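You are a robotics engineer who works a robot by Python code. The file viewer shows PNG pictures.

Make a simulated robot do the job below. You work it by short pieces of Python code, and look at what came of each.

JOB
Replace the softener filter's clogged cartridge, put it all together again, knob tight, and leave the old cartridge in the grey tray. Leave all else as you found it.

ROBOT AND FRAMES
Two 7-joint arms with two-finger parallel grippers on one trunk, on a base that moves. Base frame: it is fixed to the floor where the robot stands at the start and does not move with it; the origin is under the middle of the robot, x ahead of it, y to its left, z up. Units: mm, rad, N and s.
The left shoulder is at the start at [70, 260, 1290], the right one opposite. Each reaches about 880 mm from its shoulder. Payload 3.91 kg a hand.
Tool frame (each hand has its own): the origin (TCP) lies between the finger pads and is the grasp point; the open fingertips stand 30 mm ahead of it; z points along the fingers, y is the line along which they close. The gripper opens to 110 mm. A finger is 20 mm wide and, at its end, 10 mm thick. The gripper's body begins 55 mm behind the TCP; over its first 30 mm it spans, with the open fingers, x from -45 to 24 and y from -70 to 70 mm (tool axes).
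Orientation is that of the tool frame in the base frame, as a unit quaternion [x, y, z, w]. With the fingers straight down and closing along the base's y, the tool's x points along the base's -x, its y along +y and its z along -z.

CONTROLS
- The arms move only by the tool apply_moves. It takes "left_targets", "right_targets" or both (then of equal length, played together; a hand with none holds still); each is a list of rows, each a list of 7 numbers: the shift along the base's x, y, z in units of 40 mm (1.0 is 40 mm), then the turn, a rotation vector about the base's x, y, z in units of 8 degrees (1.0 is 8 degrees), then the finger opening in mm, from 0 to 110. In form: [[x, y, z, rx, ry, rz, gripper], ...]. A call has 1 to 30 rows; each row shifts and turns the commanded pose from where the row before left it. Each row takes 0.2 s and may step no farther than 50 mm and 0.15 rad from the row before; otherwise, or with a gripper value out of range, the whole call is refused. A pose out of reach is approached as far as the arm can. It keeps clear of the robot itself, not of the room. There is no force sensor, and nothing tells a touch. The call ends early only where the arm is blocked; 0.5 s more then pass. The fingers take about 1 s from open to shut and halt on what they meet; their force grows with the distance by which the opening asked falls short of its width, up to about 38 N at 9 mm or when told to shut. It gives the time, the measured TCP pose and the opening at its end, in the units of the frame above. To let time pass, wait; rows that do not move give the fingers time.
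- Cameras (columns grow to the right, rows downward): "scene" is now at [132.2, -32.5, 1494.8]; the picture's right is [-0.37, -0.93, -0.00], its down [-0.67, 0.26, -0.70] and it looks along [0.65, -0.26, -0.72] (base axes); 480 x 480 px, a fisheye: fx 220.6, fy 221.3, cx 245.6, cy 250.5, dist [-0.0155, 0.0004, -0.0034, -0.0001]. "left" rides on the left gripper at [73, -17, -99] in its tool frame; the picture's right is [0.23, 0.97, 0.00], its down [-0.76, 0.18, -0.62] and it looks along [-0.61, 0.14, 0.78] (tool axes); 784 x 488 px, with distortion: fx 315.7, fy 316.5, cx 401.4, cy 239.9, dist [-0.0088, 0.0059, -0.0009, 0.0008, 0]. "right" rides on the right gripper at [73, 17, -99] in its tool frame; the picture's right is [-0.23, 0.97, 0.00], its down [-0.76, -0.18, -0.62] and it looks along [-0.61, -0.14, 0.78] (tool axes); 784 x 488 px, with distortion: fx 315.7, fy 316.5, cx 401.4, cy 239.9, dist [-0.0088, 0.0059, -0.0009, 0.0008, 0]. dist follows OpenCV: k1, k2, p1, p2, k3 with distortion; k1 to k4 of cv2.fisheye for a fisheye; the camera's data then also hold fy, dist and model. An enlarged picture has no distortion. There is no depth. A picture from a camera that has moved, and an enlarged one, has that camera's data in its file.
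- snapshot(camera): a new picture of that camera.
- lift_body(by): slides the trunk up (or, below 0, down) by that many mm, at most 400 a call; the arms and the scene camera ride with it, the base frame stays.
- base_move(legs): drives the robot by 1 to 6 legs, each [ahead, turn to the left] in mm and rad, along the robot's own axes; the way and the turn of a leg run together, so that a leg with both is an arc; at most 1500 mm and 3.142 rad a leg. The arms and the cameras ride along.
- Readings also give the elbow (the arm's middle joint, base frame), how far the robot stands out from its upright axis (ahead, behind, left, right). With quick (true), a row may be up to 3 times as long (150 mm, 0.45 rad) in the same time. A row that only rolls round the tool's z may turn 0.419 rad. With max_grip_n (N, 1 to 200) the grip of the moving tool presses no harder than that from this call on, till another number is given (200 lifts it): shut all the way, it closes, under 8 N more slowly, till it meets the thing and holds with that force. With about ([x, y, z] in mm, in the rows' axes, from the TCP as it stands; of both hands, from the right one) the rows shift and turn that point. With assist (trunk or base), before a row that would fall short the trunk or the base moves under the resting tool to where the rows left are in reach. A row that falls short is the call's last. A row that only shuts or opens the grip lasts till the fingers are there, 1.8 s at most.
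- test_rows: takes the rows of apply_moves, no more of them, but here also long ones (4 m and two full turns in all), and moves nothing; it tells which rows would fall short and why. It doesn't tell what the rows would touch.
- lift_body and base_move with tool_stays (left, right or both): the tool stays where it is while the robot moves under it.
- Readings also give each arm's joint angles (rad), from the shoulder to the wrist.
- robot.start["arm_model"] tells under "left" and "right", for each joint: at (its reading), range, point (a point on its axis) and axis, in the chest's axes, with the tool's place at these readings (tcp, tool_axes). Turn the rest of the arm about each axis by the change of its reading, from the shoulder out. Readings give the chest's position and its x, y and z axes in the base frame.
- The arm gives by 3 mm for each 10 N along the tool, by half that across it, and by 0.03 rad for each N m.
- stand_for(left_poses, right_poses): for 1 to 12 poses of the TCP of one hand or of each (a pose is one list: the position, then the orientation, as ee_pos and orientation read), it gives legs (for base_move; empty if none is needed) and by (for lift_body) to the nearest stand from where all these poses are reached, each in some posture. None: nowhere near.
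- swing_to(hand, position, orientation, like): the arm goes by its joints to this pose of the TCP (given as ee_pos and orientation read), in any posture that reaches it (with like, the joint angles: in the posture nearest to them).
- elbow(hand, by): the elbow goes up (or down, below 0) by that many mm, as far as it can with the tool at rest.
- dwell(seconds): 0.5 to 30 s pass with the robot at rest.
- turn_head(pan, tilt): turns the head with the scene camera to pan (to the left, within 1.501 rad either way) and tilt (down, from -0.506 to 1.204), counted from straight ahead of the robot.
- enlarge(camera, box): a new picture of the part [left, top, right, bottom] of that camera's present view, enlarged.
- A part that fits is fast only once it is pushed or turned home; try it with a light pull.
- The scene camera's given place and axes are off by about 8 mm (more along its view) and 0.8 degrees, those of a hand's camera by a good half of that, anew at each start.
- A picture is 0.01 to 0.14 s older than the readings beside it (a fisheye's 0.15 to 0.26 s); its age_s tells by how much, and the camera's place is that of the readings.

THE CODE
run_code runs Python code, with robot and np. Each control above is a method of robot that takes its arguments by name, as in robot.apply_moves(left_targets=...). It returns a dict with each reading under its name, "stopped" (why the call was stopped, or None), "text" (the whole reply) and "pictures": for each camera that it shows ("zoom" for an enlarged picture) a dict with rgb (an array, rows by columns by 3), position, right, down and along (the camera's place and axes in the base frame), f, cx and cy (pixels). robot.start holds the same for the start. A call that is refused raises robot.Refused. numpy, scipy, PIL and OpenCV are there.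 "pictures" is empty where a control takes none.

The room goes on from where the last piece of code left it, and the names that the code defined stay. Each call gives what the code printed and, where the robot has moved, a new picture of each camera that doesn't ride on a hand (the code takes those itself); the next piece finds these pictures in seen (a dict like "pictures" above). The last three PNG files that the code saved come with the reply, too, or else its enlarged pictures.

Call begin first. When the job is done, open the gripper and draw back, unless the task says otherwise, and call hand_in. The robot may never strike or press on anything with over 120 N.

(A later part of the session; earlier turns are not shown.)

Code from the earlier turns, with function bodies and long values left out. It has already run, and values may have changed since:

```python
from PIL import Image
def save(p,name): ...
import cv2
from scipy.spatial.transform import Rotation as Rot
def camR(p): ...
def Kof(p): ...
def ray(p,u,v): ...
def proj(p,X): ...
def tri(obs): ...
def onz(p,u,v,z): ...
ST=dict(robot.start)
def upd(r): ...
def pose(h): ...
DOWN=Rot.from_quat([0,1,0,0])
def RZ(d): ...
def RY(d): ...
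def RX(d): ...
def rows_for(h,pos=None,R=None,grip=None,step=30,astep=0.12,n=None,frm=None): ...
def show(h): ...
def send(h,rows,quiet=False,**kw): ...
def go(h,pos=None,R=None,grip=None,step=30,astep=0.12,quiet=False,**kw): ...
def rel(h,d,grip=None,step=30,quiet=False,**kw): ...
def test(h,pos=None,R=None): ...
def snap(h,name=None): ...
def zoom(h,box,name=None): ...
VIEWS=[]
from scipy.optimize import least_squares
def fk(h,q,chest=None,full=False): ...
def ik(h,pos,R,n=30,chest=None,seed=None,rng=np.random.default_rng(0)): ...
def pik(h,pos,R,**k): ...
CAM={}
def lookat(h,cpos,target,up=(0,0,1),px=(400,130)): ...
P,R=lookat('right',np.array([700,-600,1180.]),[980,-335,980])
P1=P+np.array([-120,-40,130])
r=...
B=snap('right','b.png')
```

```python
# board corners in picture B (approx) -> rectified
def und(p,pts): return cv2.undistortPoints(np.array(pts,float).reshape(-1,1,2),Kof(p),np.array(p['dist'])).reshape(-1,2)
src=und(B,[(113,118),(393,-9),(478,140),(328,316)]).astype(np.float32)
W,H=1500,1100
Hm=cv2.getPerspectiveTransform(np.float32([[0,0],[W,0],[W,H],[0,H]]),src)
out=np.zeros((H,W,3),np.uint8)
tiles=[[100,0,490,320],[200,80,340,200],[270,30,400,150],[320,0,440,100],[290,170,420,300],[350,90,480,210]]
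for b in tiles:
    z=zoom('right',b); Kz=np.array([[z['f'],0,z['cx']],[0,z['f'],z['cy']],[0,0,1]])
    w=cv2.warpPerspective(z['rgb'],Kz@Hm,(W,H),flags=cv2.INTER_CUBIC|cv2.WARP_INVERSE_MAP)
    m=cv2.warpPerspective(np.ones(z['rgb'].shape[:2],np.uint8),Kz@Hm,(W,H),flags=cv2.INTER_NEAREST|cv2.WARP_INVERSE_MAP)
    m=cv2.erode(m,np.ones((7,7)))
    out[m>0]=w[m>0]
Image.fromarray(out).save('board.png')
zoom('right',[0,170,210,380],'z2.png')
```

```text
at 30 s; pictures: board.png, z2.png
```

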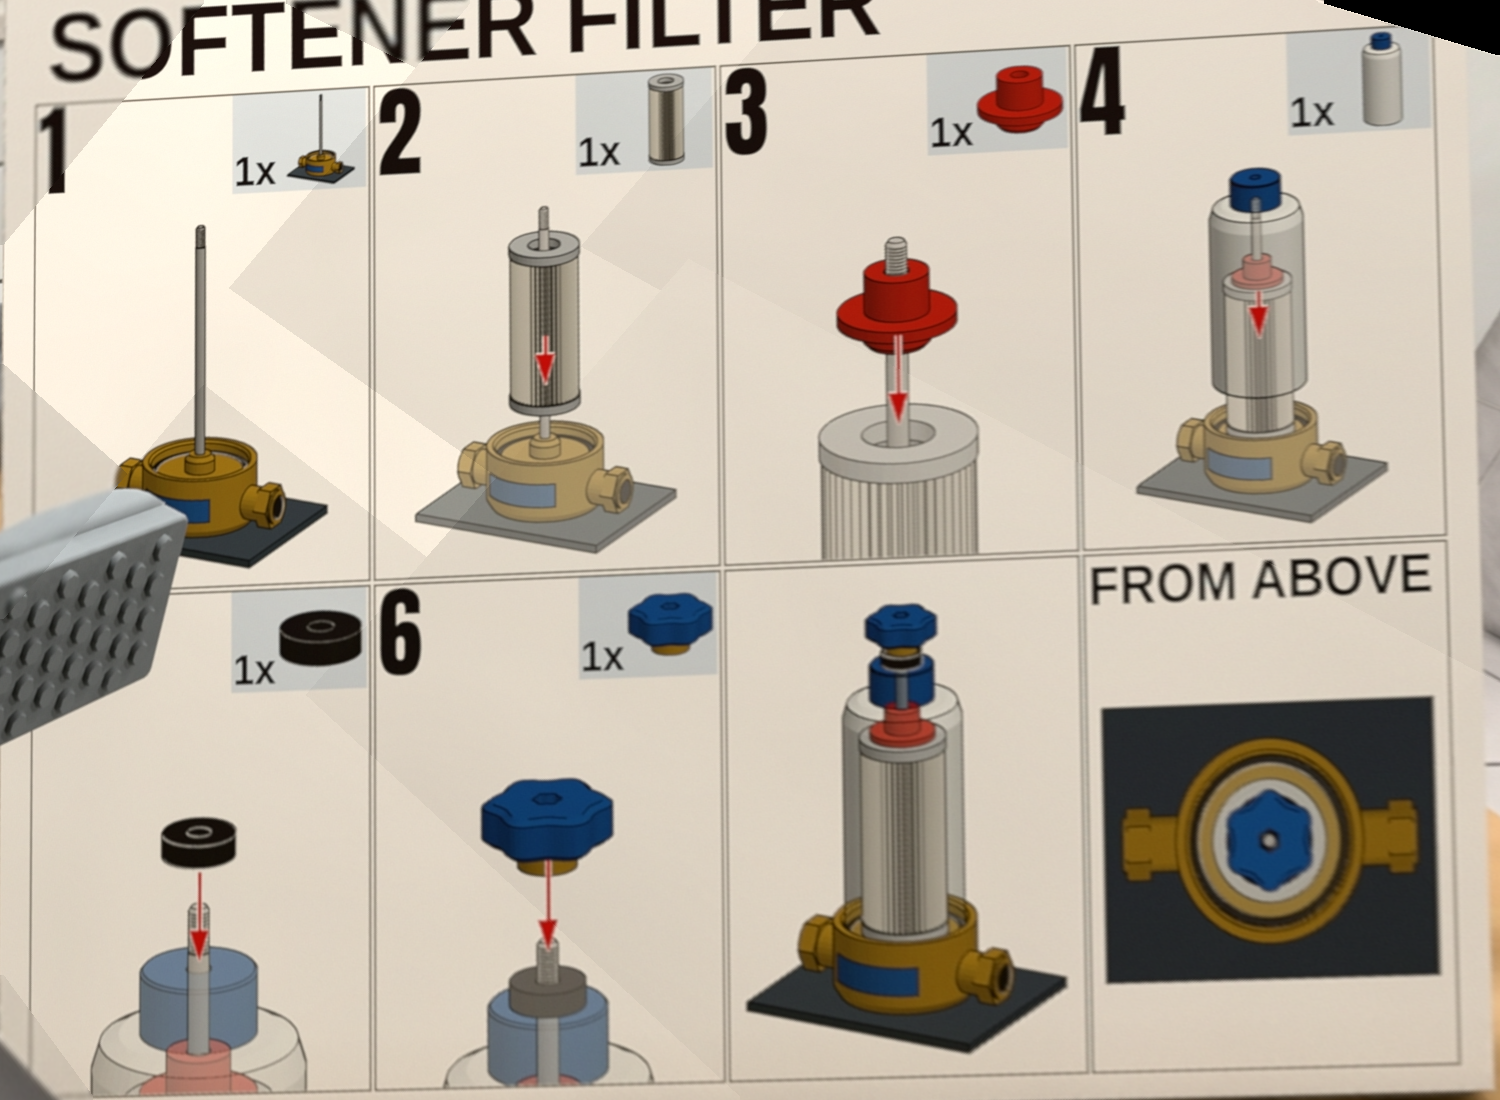

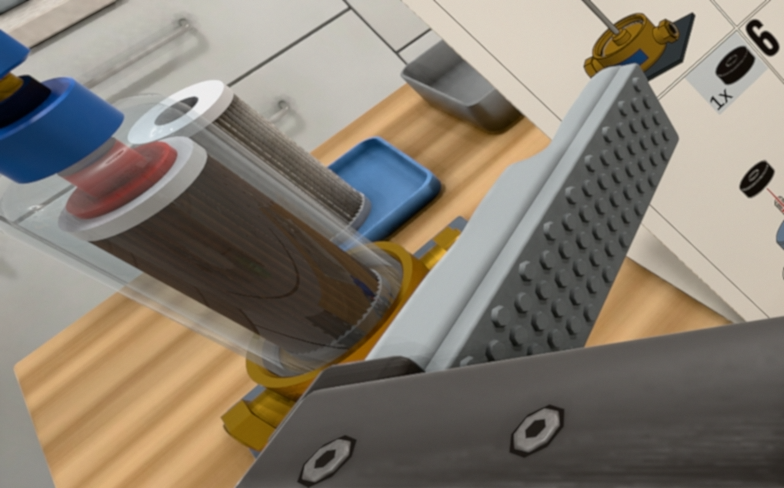

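```python
SZ=[]
P,R=lookat('right',np.array([660,-480,1170.]),[665,-172,1000],px=(400,140)); print(P,R.as_matrix()[:,2])
go('right',[700,-520,1130],None)
r=go('right',P,R); print([l for l in r['text'].split('\n') if 'reach' in l])
upd(robot.dwell(seconds=0.5))
VIEWS.append(snap('right','v0.png'))
SZ.append(zoom('right',[330,10,470,130],'z1.png'))
```

```text
[ 653.81250856 -391.3753002  1082.53785084] [ 0.10808872  0.98306148 -0.14800996]
right pos [ 699.8 -518.8 1129.3] z [ 0.772  0.616 -0.157] x [0.117 0.105 0.988] grip 109.7 q [ 0.75  1.46 -1.05  1.57  0.06  0.57 -1.78] t 31.0
right pos [ 652.8 -392.6 1081.8] z [ 0.108  0.984 -0.141] x [0.002 0.142 0.99 ] grip 109.7 q [ 1.18  1.2  -1.47  1.37 -0.42  1.22 -2.29] t 32.8
[]
at 33 s; pictures: scene, v0.png, z1.png
```

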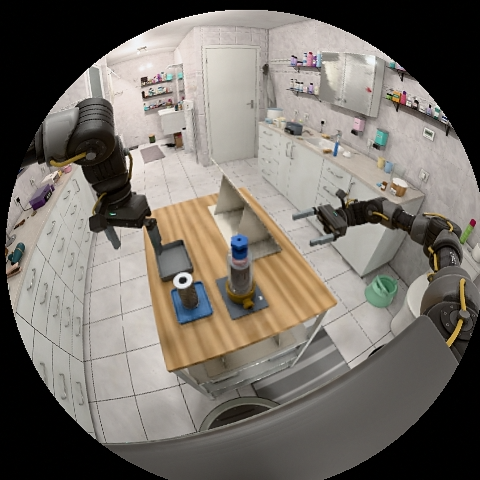

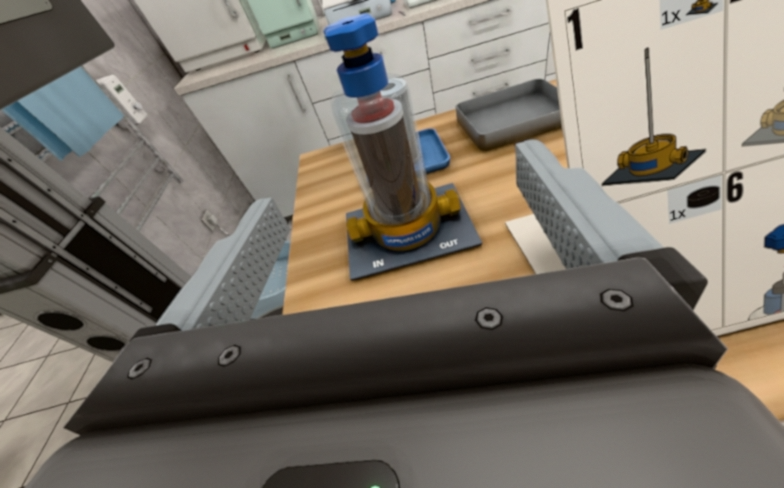

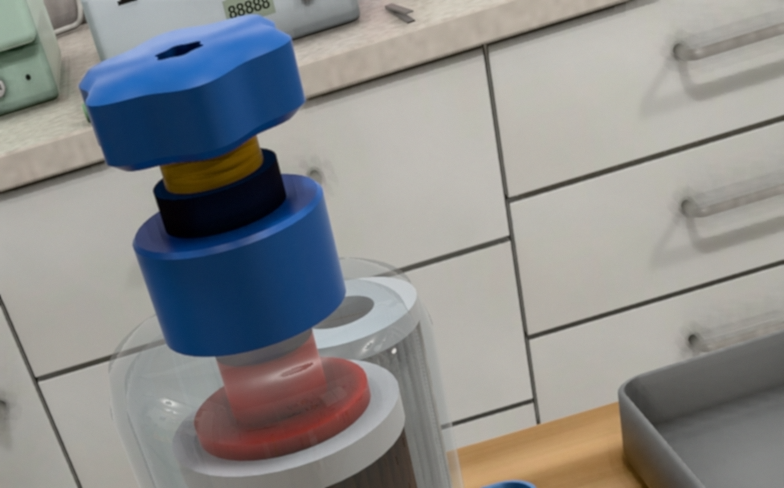

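```python
CAL={'left':[],'right':[]}
def calview(h,name=None):
    upd(robot.dwell(seconds=0.5))
    p=snap(h,name); p['z']=[zoom(h,b) for b in ([10,0,402,244],[205,0,597,244],[392,0,784,244])]
    CAL[h].append(p); return p
def short(r): 
    s=[l for l in r['text'].split('\n') if 'reach' in l or 'block' in l]
    if s: print(s)
    return bool(s)
calview('right')
zoom('right',[350,190,470,270],'z1.png')
for c,t in (([560,-440,1200],[665,-172,1000]),([560,-380,1300],[665,-172,980])):
    P,R=lookat('right',np.array(c,float),t,px=(400,140))
    short(go('right',P,R)); calview('right')
save(CAL['right'][-1],'v1.png')
o=pik('right',[665,-172,1200],RZ(90)*DOWN,n=3,seed=np.array(ST['right_joint angles']))
test('right',[665,-172,1200],RZ(90)*DOWN)
```

```text
right pos [ 581.9 -362.1 1104.4] z [ 0.445  0.86  -0.251] x [0.094 0.233 0.968] grip 109.7 q [ 0.89  1.54 -1.3   2.01 -0.07  0.57 -2.  ] t 35.2
right pos [ 573.7 -337.9 1182.8] z [ 0.457  0.697 -0.553] x [0.248 0.497 0.831] grip 109.7 q [ 1.19  1.52 -0.99  2.24 -0.74  0.3  -1.7 ] t 36.8
0.33 [ 2.27  0.29 -2.17  1.69 -1.13  0.62  1.33] elbow [ 491. -346. 1515.]
every row is in reach
at 37 s; pictures: scene, z1.png, v1.png
```

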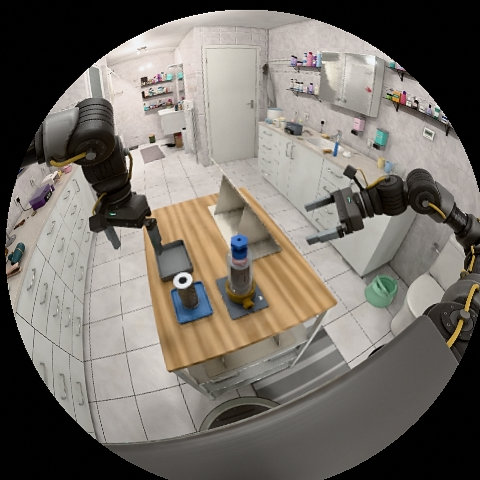

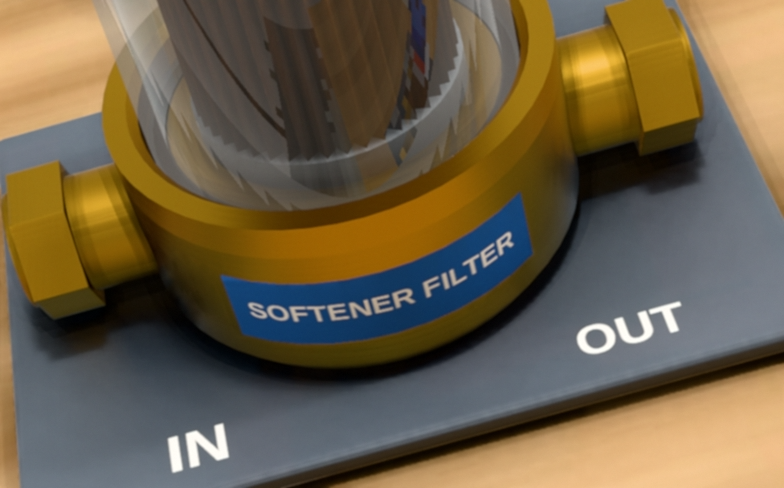

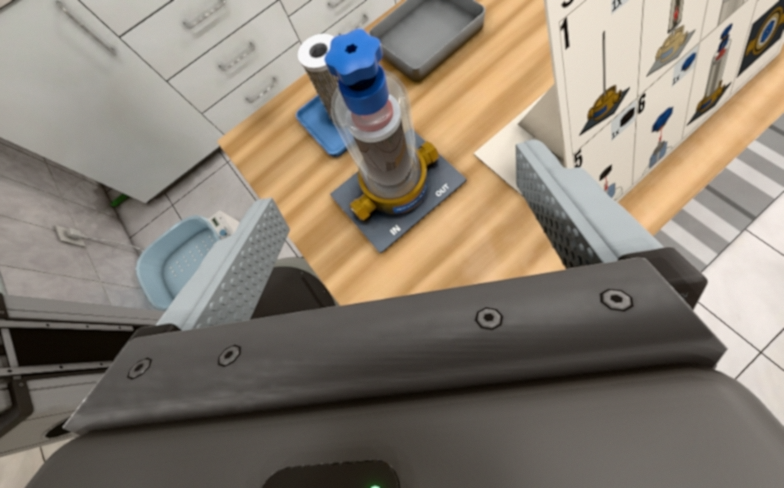

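```python
print('board top near',tri([(VIEWS[6],284,137),(B,113,118),(VIEWS[7],95,87)]))
print('board bottom near',tri([(VIEWS[6],410,284),(VIEWS[7],335,312)]))
short(go('right',[600,-250,1230],RZ(240)*DOWN)); calview('right')
short(go('right',[650,-172,1200],RZ(240)*DOWN)); calview('right','v0.png')
short(go('right',[650,-172,1200],RZ(160)*DOWN)); calview('right','v1.png')
short(go('right',[655,-172,1180],RZ(80)*DOWN)); calview('right')
short(go('right',[655,-172,1180],RZ(10)*DOWN)); calview('right','v2.png')
```

```text
board top near (array([ 773.5, -242.5, 1127.9]), [0.4, 2.1, 1.9])
board bottom near (array([ 783.1, -387.7,  866.9]), [1.4, 1.4])
right pos [ 600.  -251.3 1229.9] z [-0.003 -0.002 -1.   ] x [ 0.496  0.868 -0.003] grip 109.7 q [ 2.25  0.6  -1.87  1.94 -1.47  0.56 -1.34] t 40.3
right pos [ 650.2 -173.7 1200.9] z [ 0.002  0.004 -1.   ] x [0.504 0.864 0.004] grip 109.7 q [ 2.24  0.34 -2.06  1.74 -1.22  0.57 -1.27] t 43.0
right pos [ 649.4 -170.5 1198.9] z [ 0.002 -0.    -1.   ] x [ 0.94  -0.341  0.002] grip 109.7 q [ 2.22  0.34 -2.03  1.74 -1.25  0.56  0.12] t 47.0
right pos [ 655.7 -171.6 1181.6] z [ 0.003 -0.    -1.   ] x [-0.175 -0.985 -0.   ] grip 109.7 q [ 2.18  0.34 -2.04  1.73 -1.24  0.52  1.52] t 50.2
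right pos [ 654.4 -171.8 1178.9] z [ 0.002 -0.004 -1.   ] x [-0.985 -0.171 -0.002] grip 109.7 q [ 2.18  0.34 -2.04  1.74 -1.24  0.52  2.74] t 53.4
at 54 s; pictures: scene, v0.png, v1.png, v2.png
```

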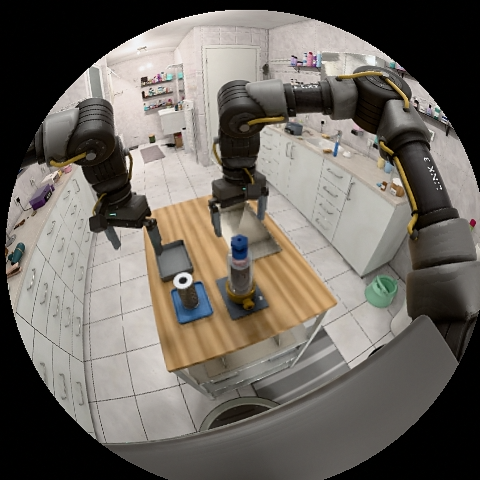

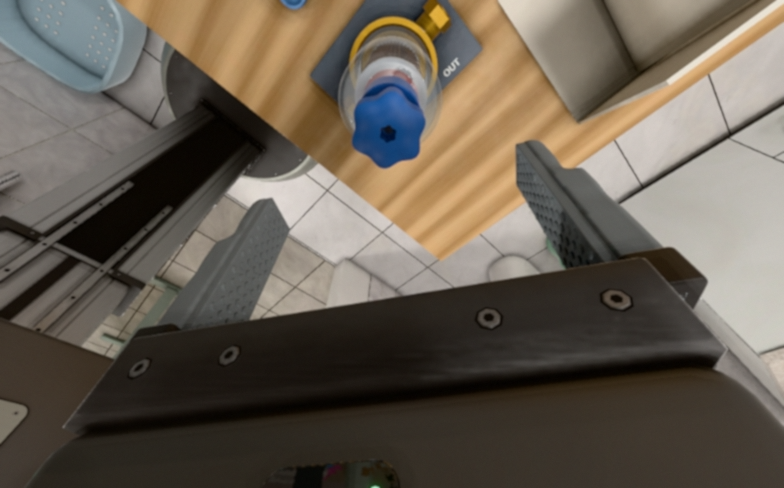

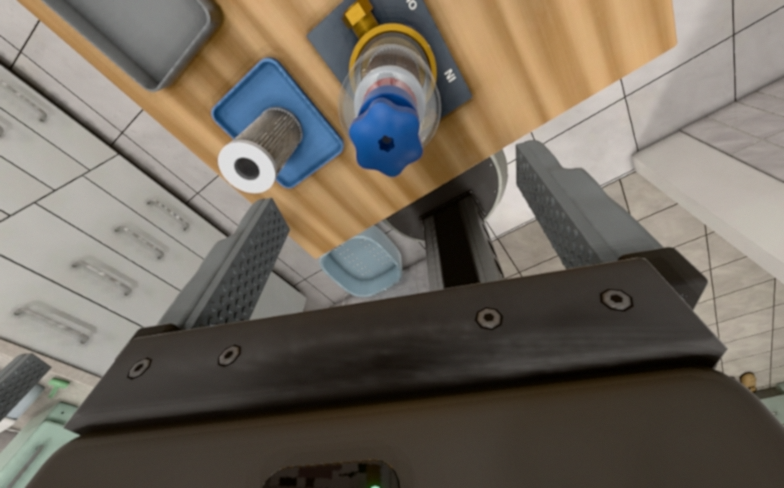

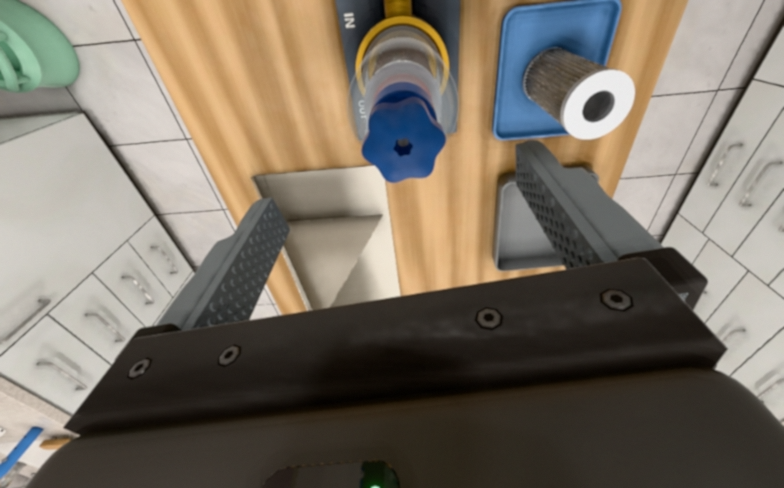

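```python
for p in CAL['right']:
    Rt=p['Rt'].as_matrix(); print((Rt.T@(p['position']-p['tcp'])).round(2), np.degrees(Rot.from_matrix(Rt.T@camR(p)@CAM['right'][1].T).as_rotvec()).round(3), p['z'][1]['f'],p['z'][1]['cx'],p['z'][1]['cy'])
C=CAL['right']
print(tri([(C[0],349,23),(C[2],351,47),(C[4],388,133),(C[5],385,143),(C[7],403,147)]))
print('nr',tri([(C[0],351,278),(C[2],381,250),(C[5],473,97)]))
print('fr',tri([(C[0],481,241),(C[2],466,179),(C[4],483,47)]))
print('nl',tri([(C[0],347,212),(C[2],331,192),(C[4],310,77)]))
print('fl',tri([(C[0],453,185),(C[5],307,35)]))
print('new',tri([(C[2],317,50),(C[5],246,168),(C[7],599,106)]))
```

```text
[ 73.28  17.53 -98.84] [-0.053  0.028  0.05 ] 629.9 393.3 478.9
[ 71.26  16.27 -99.25] [-0.03  -0.047  0.05 ] 629.9 393.3 478.9
[ 74.03  17.86 -99.17] [-0.042 -0.143 -0.012] 629.9 393.3 478.9
[ 73.77  14.81 -97.99] [-0.005  0.058  0.053] 629.9 393.3 478.9
[ 73.53  16.32 -98.21] [-0.037 -0.01   0.009] 629.9 393.3 478.9
[  73.01   18.03 -100.36] [ 0.051 -0.127 -0.058] 629.9 393.3 478.9
[ 73.69  17.62 -97.07] [ 0.02  -0.068  0.079] 629.9 393.3 478.9
[ 72.97  16.78 -99.09] [-0.077 -0.079  0.008] 629.9 393.3 478.9
(array([ 649.4, -164.7, 1110.8]), [2.4, 2.8, 2.8, 5.8, 6.7])
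nr (array([ 567.8, -228.6,  868. ]), [3.4, 1.9, 2.6])
fr (array([ 734. , -222.6,  867.4]), [1.2, 0.5, 1.1])
nl (array([ 563.2, -102. ,  871.4]), [1.2, 1.7, 0.9])
fl (array([733.3, -94.8, 862.3]), [3.4, 3.4])
new (array([672.2,   5.6, 989.7]), [5.3, 5.5, 6.1])
at 54 s; pictures: none, as the robot has not moved
```

```python
from PIL import ImageDraw
PTS={'knob':[649.4,-164.7,1110.8],'new':[672.2,5.6,989.7],'nr':[567.8,-228.6,868],'fr':[734,-222.6,867.4],'nl':[563.2,-102,871.4],'fl':[733.3,-94.8,862.3]}
def crops(views,PTS,name,half=30,sc=3):
    W=2*half*sc; im=Image.new('RGB',(W*len(views),W*len(PTS))); d=ImageDraw.Draw(im); info={}
    for j,p in enumerate(views):
        for i,(k,X) in enumerate(PTS.items()):
            best=None
            for z in p['z']:
                if (np.array(X)-z['position'])@z['along']<=0: continue
                u,v=proj(z,X)[0]; m=min(u,784-u,v+15,488+15-v)
                if m>5 and (best is None or m>best[0]): best=(m,z,u,v)
            if best is None: continue
            _,z,u,v=best; u0,v0=int(round(u))-half,int(round(v))-half
            c=Image.fromarray(z['rgb']).crop((u0,v0,u0+2*half,v0+2*half)).resize((W,W),Image.BICUBIC)
            im.paste(c,(j*W,i*W)); d.text((j*W+2,i*W+2),f'{k}{j}',fill=(255,0,0)); info[(k,j)]=(z,u0,v0,j*W,i*W,sc)
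    for j in range(len(views)): d.line([(j*W,0),(j*W,im.size[1])],fill=(0,0,0))
    for i in range(len(PTS)): d.line([(0,i*W),(im.size[0],i*W)],fill=(0,0,0))
    im.save(name); return info
info=crops(CAL['right'],PTS,'m.png',half=40,sc=2)
```

```text
at 54 s; pictures: m.png
```

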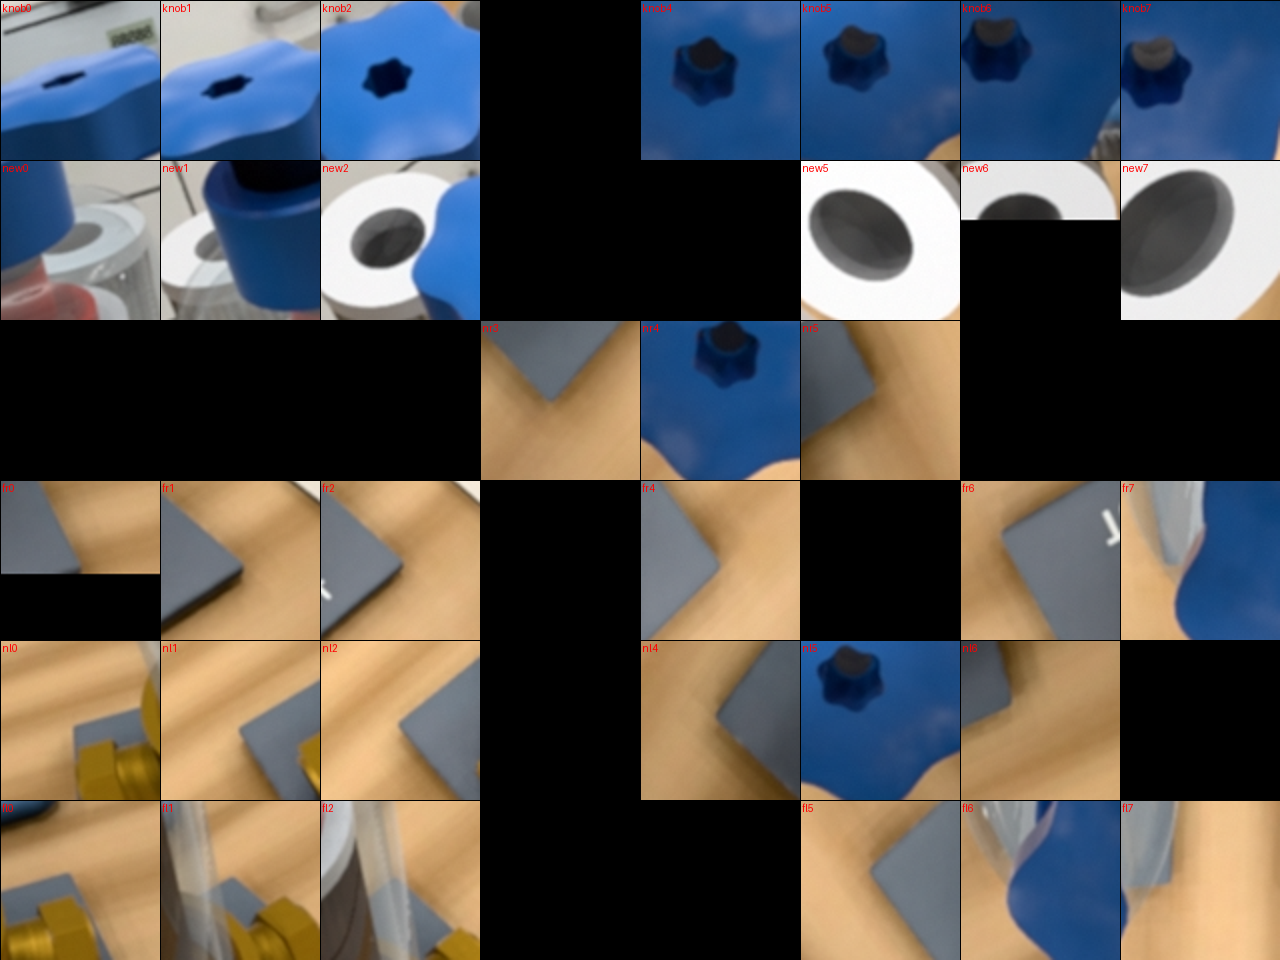

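```python
picks={('knob',0):(63,79),('knob',1):(226,86),('knob',2):(387,78),('knob',4):(705,72),('knob',5):(856,60),('knob',6):(997,51),('knob',7):(1155,74),
('new',2):(387,238),('new',5):(861,235),('new',7):(1169,234),
('nr',3):(551,401),('nr',5):(876,388),
('fr',0):(80,567),('fr',1):(242,568),('fr',2):(403,564),('fr',4):(719,566),('fr',6):(1002,534),
('nl',0):(73,727),('nl',1):(239,731),('nl',2):(399,725),('nl',4):(716,716),('nl',6):(1012,704),
('fl',0):(70,874),('fl',1):(233,878),('fl',5):(871,872),('fl',7):(1172,881)}
OBS={'left':[],'right':[]}
def addpicks(h,picks,info):
    for (k,j),(x,y) in picks.items():
        z,u0,v0,X0,Y0,sc=info[(k,j)]
        OBS[h].append((k,j,z,u0+(x-X0+0.5)/sc-0.5,v0+(y-Y0+0.5)/sc-0.5))
addpicks('right',picks,info)
C=CAL['right']
OBS['right']+= [('nr',0,C[0],351,278),('nr',2,C[2],381,250)]
HE={'left':np.zeros(6),'right':np.zeros(6)}
NOM={'left':np.array([73,-17,-99.]),'right':np.array([73,17,-99.])}
def corr(p,he=None,dv=None):
    h=p['hand']; he=HE[h] if he is None else he
    Rt=p['Rt'].as_matrix(); q=dict(p)
    pos=0.5*(np.array(p['position'])+p['tcp']+Rt@NOM[h])+Rt@he[:3]
    Rc=Rt@cv2.Rodrigues(he[3:].copy())[0]@Rt.T@camR(p)
    if dv is not None:
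        pos=pos+dv[:3]; Rc=cv2.Rodrigues(dv[3:].copy())[0]@Rc
    q['position']=pos;q['right'],q['down'],q['along']=Rc.T
    return q
def BA(hands,P0):
    keys=list(P0); vs=[(h,j) for h in hands for j in range(len(CAL[h]))]
    def unpack(x):
        he={h:x[6*i:6*i+6] for i,h in enumerate(hands)}; o=6*len(hands)
        P={k:x[o+3*i:o+3*i+3] for i,k in enumerate(keys)}; o+=3*len(keys)
        dv={v:x[o+6*i:o+6*i+6] for i,v in enumerate(vs)}
        return he,P,dv
    def f(x):
        he,P,dv=unpack(x); res=[]
        for h in hands:
            for k,j,z,u,v in OBS[h]:
                res+=list((proj(corr(z,he[h],dv[(h,j)]),P[k])[0]-[u,v])/1.0)
        for h in hands: res+=list(he[h]/np.array([4,4,4,.01,.01,.01]))
        for v in vs: res+=list(dv[v]/np.array([.6,.6,.6,.0012,.0012,.0012]))
        return np.array(res)
    x0=np.r_[np.concatenate([HE[h] for h in hands]),np.concatenate([np.array(P0[k],float) for k in keys]),np.zeros(6*len(vs))]
    s=least_squares(f,x0,x_scale='jac'); he,P,dv=unpack(s.x)
    sd=np.sqrt(np.diag(np.linalg.inv(s.jac.T@s.jac))); she,sP,_=unpack(sd)
    n=2*sum(len(OBS[h]) for h in hands); print('px rms',np.sqrt(np.mean(s.fun[:n]**2)).round(2),'max',np.abs(s.fun[:n]).max().round(2),'prior rms',np.sqrt(np.mean(s.fun[n:]**2)).round(2))
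    for h in hands: print(h,he[h][:3].round(2),np.degrees(he[h][3:]).round(2),'sd',she[h][:3].round(2),np.degrees(she[h][3:]).round(2)); HE[h]=he[h].copy()
    for k in keys: print(k,P[k].round(1),sP[k].round(1))
    return P,dv
P3,DV=BA(['right'],PTS)
```

```text
px rms 0.37 max 1.25 prior rms 0.28
right [-2.53  3.73 -0.15] [-0.19  0.01  0.13] sd [0.82 0.47 2.33] [0.06 0.07 0.11]
knob [ 650.6 -166.5 1109.5] [0.3 0.4 0.7]
new [673.1   4.1 989.1] [0.6 2.2 1.6]
nr [ 569.6 -232.5  870.1] [0.9 0.7 2.4]
fr [ 736.  -228.5  867.2] [0.9 0.6 1.7]
nl [ 565.  -104.5  867.4] [0.9 1.  1.9]
fl [ 733.  -100.   867.2] [0.9 1.1 2. ]
at 54 s; pictures: none, as the robot has not moved
```

```python
AX=np.array([650.7,-166.5])
def rz(p,u,v,ax=None):
    ax=AX if ax is None else ax
    o,d=ray(p,u,v); t=((ax-o[:2])@d[:2])/(d[:2]@d[:2]); X=o+t*d
    e=X[:2]-ax; s=np.sign(d[0]*e[1]-d[1]*e[0])
    return round(float(s*np.linalg.norm(e)),1),round(float(X[2]),1)
zc=corr(SZ[0],dv=DV[('right',0)])
for n,pts in {'knob top':[(80,88),(291,38)],'knob bot':[(105,160),(304,98)],'hub':[(163,180),(263,153)],'washer top':[(153,188),(275,155)],'washer bot':[(165,228),(286,194)],'collar top':[(133,243),(325,192)],'collar bot':[(165,338),(346,290)],'neck':[(224,390),(320,360)],'flange top':[(194,420),(368,378)],'cart top':[(173,440),(402,390)],'bowl':[(110,400),(440,375)]}.items():
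    print(n,[rz(zc,*q) for q in pts])
def overlay(p,circ,name,ax=None,pts=None):
    im=Image.fromarray(p['rgb']); d=ImageDraw.Draw(im); a=np.linspace(0,2*np.pi,60)
    for c in circ:
        r,z=c[:2]; cx=(AX if ax is None else ax) if len(c)==2 else c[2]
        uv=proj(p,np.c_[cx[0]+r*np.cos(a),cx[1]+r*np.sin(a),np.full(60,z)])
        for u,v in uv: d.ellipse([u-.7,v-.7,u+.7,v+.7],fill=(0,255,0))
    if pts is not None:
        for u,v in proj(p,pts): d.line([u-5,v,u+5,v],fill=(255,0,255)); d.line([u,v-5,u,v+5],fill=(255,0,255))
    im.save(name)
overlay(zc,[(23,1109),(23,1093),(14,1083),(14,1073),(22,1072),(22,1045),(22,1026),(29,1021)],'o.png')
overlay(corr(C[0]['z'][1],dv=DV[('right',0)]),[(29,1021),(39,1030),(39,905),(47,905),(47,868),(29,895)],'o2.png')
```

```text
knob top [(21.6, 1108.2), (-22.7, 1105.7)]
knob bot [(21.6, 1094.8), (-22.5, 1095.0)]
hub [(11.1, 1087.8), (-11.2, 1087.2)]
washer top [(13.7, 1087.0), (-13.6, 1086.2)]
washer bot [(13.9, 1078.9), (-13.8, 1078.3)]
collar top [(21.7, 1078.2), (-22.3, 1076.7)]
collar bot [(21.8, 1057.2), (-21.8, 1055.7)]
neck [(12.4, 1041.5), (-11.8, 1041.7)]
flange top [(21.6, 1037.2), (-22.1, 1034.7)]
cart top [(28.1, 1034.4), (-29.5, 1030.0)]
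bowl [(38.9, 1048.7), (-39.3, 1031.7)]
at 54 s; pictures: o.png, o2.png
```

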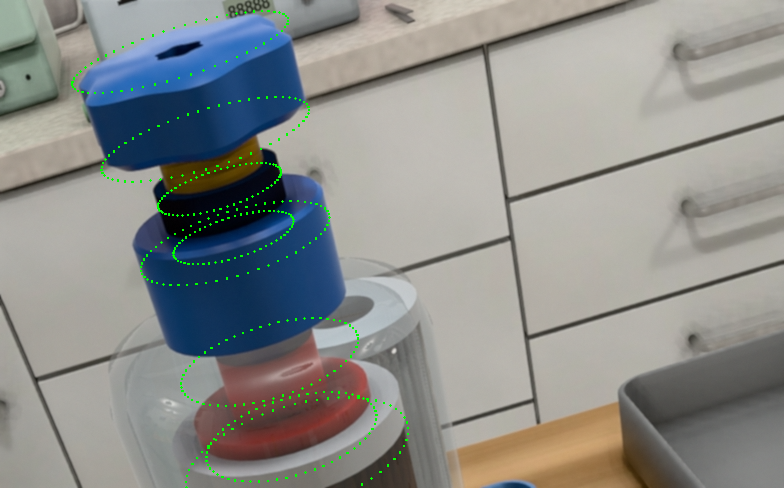

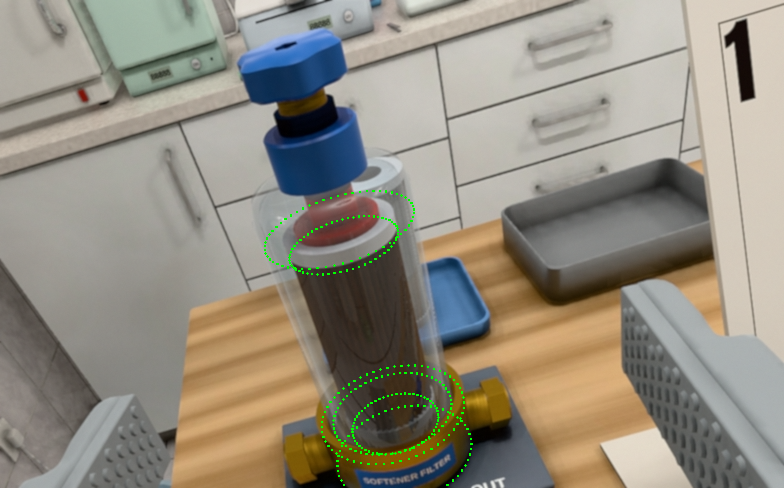

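```python
def SIDE(az,tilt=0):
    a,t=np.radians(az),np.radians(tilt)
    z=np.array([np.cos(a)*np.cos(t),np.sin(a)*np.cos(t),-np.sin(t)]); y=np.array([np.sin(a),-np.cos(a),0]); x=np.cross(y,z)
    return Rot.from_matrix(np.stack([x,y,z],1))
print(SIDE(0).as_matrix())
def ortho(p,cen,z,half=40,sc=8):
    # top view, picture up = +x, picture left = +y
    n=2*half*sc; g=(np.arange(n)-n/2+0.5)/sc; YY,XX=np.meshgrid(-g,-g)
    uv=proj(p,np.c_[cen[0]+XX.ravel(),cen[1]+YY.ravel(),np.full(n*n,z)]).astype(np.float32).reshape(n,n,2)
    return cv2.remap(p['rgb'],uv[...,0],uv[...,1],cv2.INTER_CUBIC)
ims=[ortho(corr(C[j]['z'][1],dv=DV[('right',j)]),AX,1108.5,half=35,sc=7) for j in (5,7)]
Image.fromarray(np.hstack(ims)).save('o.png')
for P,az,t in (([650,-166,990],-35,10),([650,-166,1200],-35,10),([673,4,945],-35,10),([870,20,945],-20,10)):
    print(P); pik('left',P,SIDE(az,t),n=6)
```

```text
[[ 0.  0.  1.]
 [ 0. -1.  0.]
 [ 1.  0.  0.]]
[650, -166, 990]
0.41 [ 0.87  0.01 -1.79  1.6   0.84 -0.84 -2.48] elbow [ 483.  232. 1042.]
0.04 [ 0.15 -0.27 -0.77  1.66  0.24 -0.53  2.96] elbow [272. 137. 939.]
[650, -166, 1200]
0.43 [ 1.43  0.03 -1.55  1.95 -0.26 -1.31 -1.41] elbow [ 573.  241. 1237.]
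0.08 [ 0.61 -0.32 -1.    1.93  0.77 -1.14  2.84] elbow [ 411.  116. 1012.]
[673, 4, 945]
0.56 [ 0.74  0.44 -1.64  1.8   0.68 -0.56 -2.44] elbow [ 436.  393. 1027.]
0.05 [ 0.12  0.11 -0.56  1.83 -0.09 -0.46 -2.95] elbow [270. 286. 919.]
[870, 20, 945]
0.6 [ 1.04  0.2  -1.76  1.1   0.5  -0.55 -1.85] elbow [ 520.  304. 1094.]
0.58 [ 0.85  0.18 -1.35  1.12  0.41 -0.43 -2.21] elbow [ 485.  298. 1045.]
0.09 [ 0.47 -0.31 -0.01  1.14 -0.14 -0.29  2.88] elbow [390. 145. 984.]
at 54 s; pictures: o.png
```

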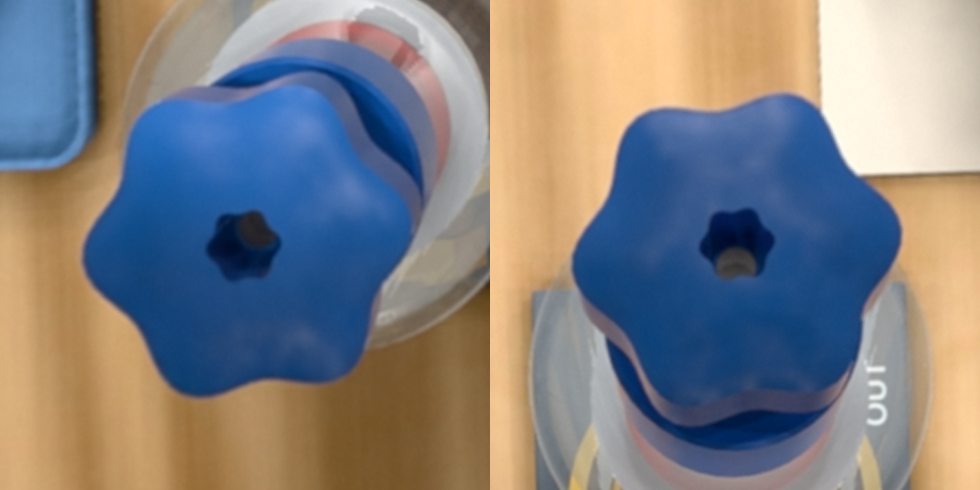

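```python
short(go('right',[620,-260,1230],RZ(35)*DOWN))
short(go('left',[600,30,1200],RZ(-30)*DOWN)); calview('left')
short(go('left',[660,0,1180],RZ(-100)*DOWN)); calview('left','v0.png')
short(go('left',[660,0,1180],RZ(-160)*DOWN)); calview('left')
short(go('left',[620,0,1180],RZ(-225)*DOWN)); calview('left','v1.png')
short(go('left',[560,-20,1130],SIDE(-50,45))); calview('left','v2.png')
```

```text
right pos [ 619.8 -262.9 1228.4] z [-0.003  0.003 -1.   ] x [-0.821 -0.571  0.001] grip 109.7 q [ 2.36  0.55 -2.12  1.87 -1.29  0.6   2.18] t 55.1
left pos [ 599.7   32.8 1200.4] z [ 0.003  0.003 -1.   ] x [-0.868  0.497 -0.001] grip 110.1 q [ 2.21  0.07 -1.88  1.74 -1.21  0.58  2.72] t 56.4
left pos [ 6.6000e+02 -7.0000e-01  1.1789e+03] z [-0.001  0.002 -1.   ] x [0.18  0.984 0.001] grip 110.1 q [ 2.23 -0.11 -2.15  1.46 -0.98  0.72  1.41] t 59.6
left pos [ 658.6    1.5 1177.8] z [-0.001 -0.004 -1.   ] x [ 0.941  0.339 -0.003] grip 110.1 q [ 2.28 -0.13 -2.26  1.5  -0.82  0.76  0.44] t 62.2
left pos [ 6.1970e+02 -8.0000e-01  1.1822e+03] z [ 0.003  0.001 -1.   ] x [ 0.71  -0.704  0.001] grip 110.1 q [ 2.36 -0.11 -2.25  1.66 -0.72  0.71 -0.54] t 65.1
left pos [ 560.4  -20.7 1128.7] z [ 0.449 -0.545 -0.708] x [ 0.455 -0.543  0.706] grip 110.1 q [ 2.18  0.12 -2.17  2.35 -0.5  -0.6  -0.43] t 67.5
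at 68 s; pictures: scene, v0.png, v1.png, v2.png
```

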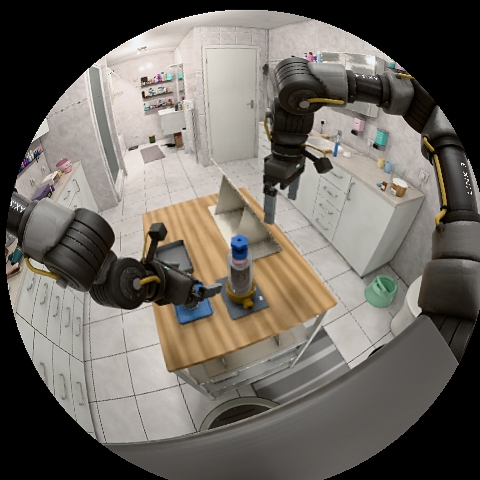

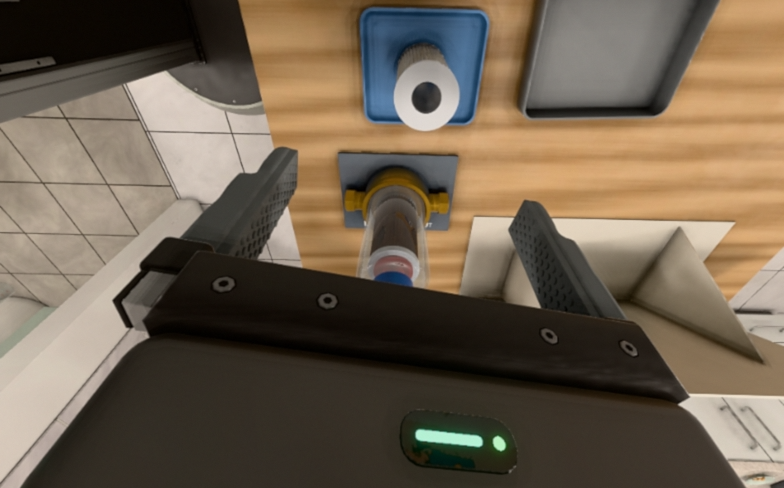

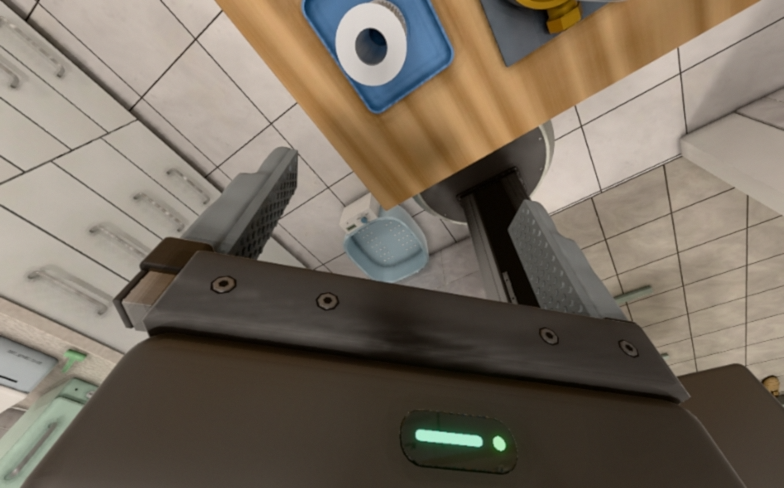

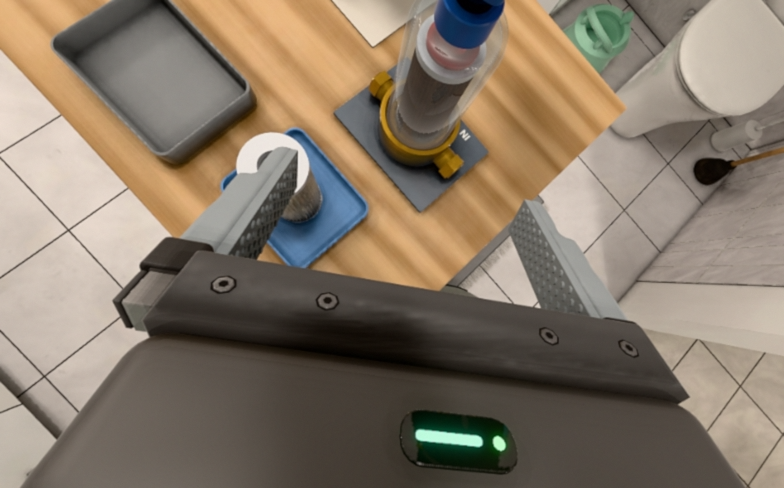

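```python
def sidepos(cen,az,back,z): 
    a=np.radians(az); return np.array([cen[0]-back*np.cos(a),cen[1]-back*np.sin(a),z])
short(go('left',sidepos(AX,-45,130,1130),SIDE(-45,20))); calview('left','v0.png')
short(go('left',sidepos(AX,-40,130,1075),SIDE(-40,0))); calview('left','v1.png')
info=crops(CAL['left'],P3,'m.png',half=40,sc=2)
```

```text
left pos [ 561.3  -71.5 1129.8] z [ 0.668 -0.66  -0.343] x [ 0.239 -0.246  0.939] grip 110.1 q [ 1.89  0.04 -2.1   2.35 -0.44 -1.29 -0.58] t 69.4
left pos [ 552.8  -80.6 1093.8] z [ 0.746 -0.657 -0.111] x [ 0.082 -0.075  0.994] grip 110.1 q [ 1.53 -0.07 -1.98  2.27 -1.21 -1.75 -0.07] t 72.0
["left hand out of reach, approached as far as the arm can: row 3 (row 3: the arm would meet the robot's body; short by 4.0 mm and 0.035 rad)"]
at 73 s; pictures: scene, v0.png, v1.png, m.png
```

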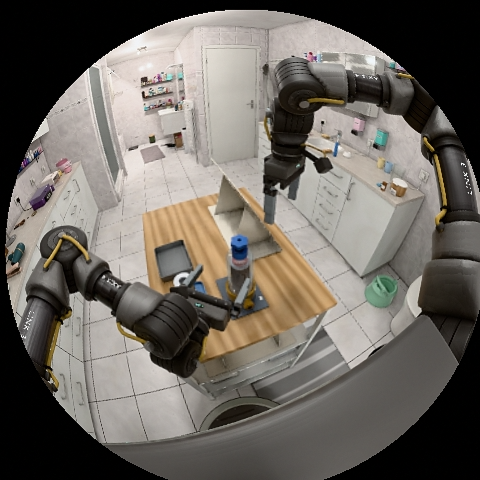

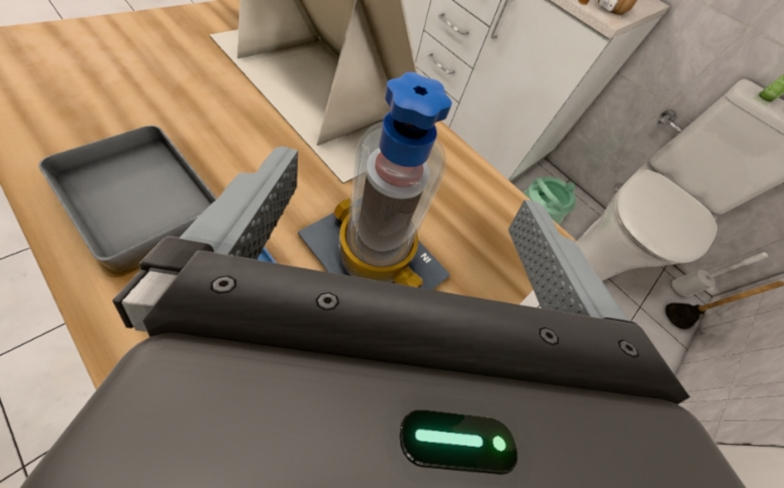

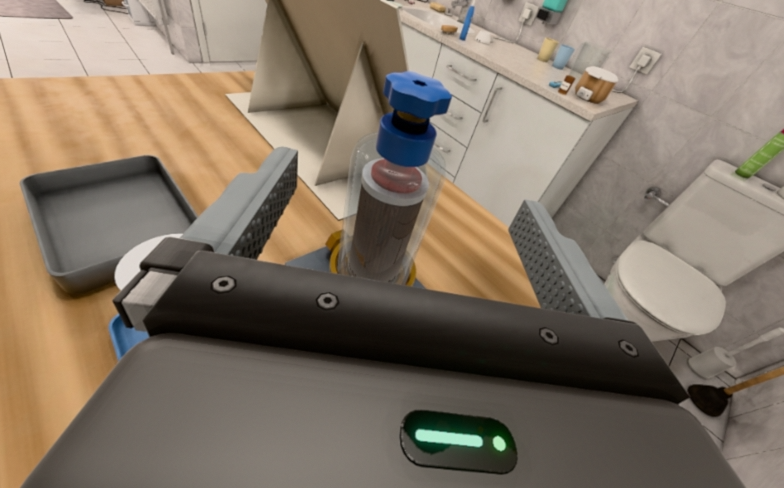

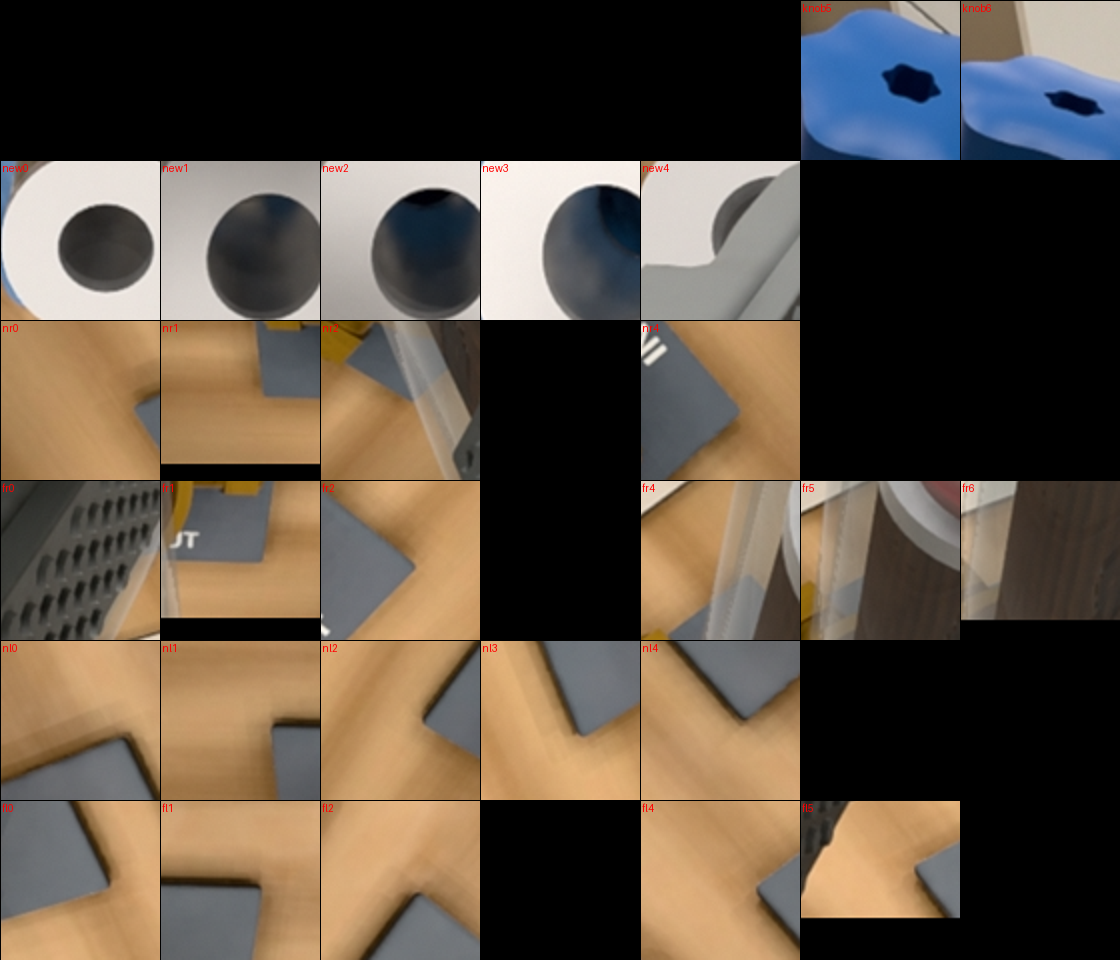

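```python
picks={('knob',5):(911,83),('knob',6):(1074,103),
('new',0):(106,248),('new',1):(268,257),('new',2):(433,254),
('nr',0):(135,409),('nr',1):(264,396),('nr',2):(346,363),('nr',4):(739,411),
('fr',1):(263,562),('fr',2):(415,567),('fr',4):(750,574),
('nl',0):(122,739),('nl',1):(272,727),('nl',2):(426,721),('nl',3):(584,736),('nl',4):(746,718),
('fl',0):(108,884),('fl',1):(261,887),('fl',2):(421,895),('fl',4):(758,889),('fl',5):(917,869)}
addpicks('left',picks,info)
P3,DV=BA(['right','left'],P3)
print(np.mean([P3[k] for k in ('nr','fr','nl','fl')],0))
```

```text
px rms 3.02 max 22.62 prior rms 0.93
right [-2.27  4.04 -0.55] [-0.12  0.02  0.21] sd [0.48 0.4  1.01] [0.06 0.06 0.09]
left [ 4.85 -8.57 -8.95] [-0.08 -0.15  0.28] sd [0.91 0.73 1.05] [0.11 0.12 0.11]
knob [ 651.  -166.5 1109.9] [0.3 0.3 0.5]
new [673.2   3.9 989.8] [0.4 0.5 0.7]
nr [ 566.9 -229.6  862.4] [0.5 0.5 1. ]
fr [ 736.3 -229.4  868.8] [0.5 0.5 0.8]
nl [ 565.3 -104.5  867.8] [0.4 0.4 0.8]
fl [ 733.  -100.8  868.5] [0.4 0.4 0.8]
[ 650.3763254  -166.07851815  866.89558924]
at 73 s; pictures: none, as the robot has not moved
```

```python
OBS['left']=[o for o in OBS['left'] if (o[0],o[1])!=('nr',2)]
P3,DV=BA(['right','left'],P3)
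print(np.mean([P3[k] for k in ('nr','fr','nl','fl')],0))
for k,j,z,u,v in OBS['left']: print(k,j,(proj(corr(z,dv=DV[('left',j)]),P3[k])[0]-[u,v]).round(1),end='; ')
# finger tip corners as a check
pl=corr(CAL['left'][-1]); pr=corr(snap('right'))
for p,n in ((pl,'o.png'),(pr,'o2.png')):
    pts=[p['tcp']+p['Rt'].apply([x,y,30]) for x in (-10,10) for y in (-55,55)]+[p['tcp']]
    overlay(p,[],n,pts=pts)
```

```text
px rms 0.43 max 1.74 prior rms 0.41
right [-2.58  3.74  0.06] [-0.19  0.02  0.16] sd [0.48 0.4  1.01] [0.06 0.06 0.09]
left [ 3.33 -3.51 -8.67] [0.81 0.03 0.2 ] sd [0.92 0.75 1.05] [0.11 0.13 0.12]
knob [ 650.8 -166.5 1109.5] [0.3 0.3 0.5]
new [673.4   3.9 989.5] [0.4 0.5 0.7]
nr [ 569.  -231.9  868.4] [0.5 0.6 1. ]
fr [ 736.3 -228.4  867.2] [0.5 0.5 0.8]
nl [ 565.4 -104.5  867.7] [0.4 0.4 0.8]
fl [ 732.9 -100.2  867.4] [0.4 0.4 0.8]
[ 650.90772678 -166.27197181  867.6690332 ]
knob 5 [0.3 0.5]; knob 6 [ 0.1 -0.2]; new 0 [-0.1 -0.3]; new 1 [-0.3 -0.2]; new 2 [ 0.3 -0. ]; nr 0 [ 0.  -0.1]; nr 1 [ 1.  -0.2]; nr 4 [ 0.5 -0.6]; fr 1 [-1.  -0.3]; fr 2 [0.7 0. ]; fr 4 [0.1 0.4]; nl 0 [-0.2 -0.4]; nl 1 [0.3 0.1]; nl 2 [-0.6  0.8]; nl 3 [-0.4 -0.4]; nl 4 [0.  0.3]; fl 0 [0.3 0.3]; fl 1 [-0.3  0.7]; fl 2 [-0.3 -0.2]; fl 4 [-0.4 -0.3]; fl 5 [-0.4  0.2];
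at 73 s; pictures: o.png, o2.png
```

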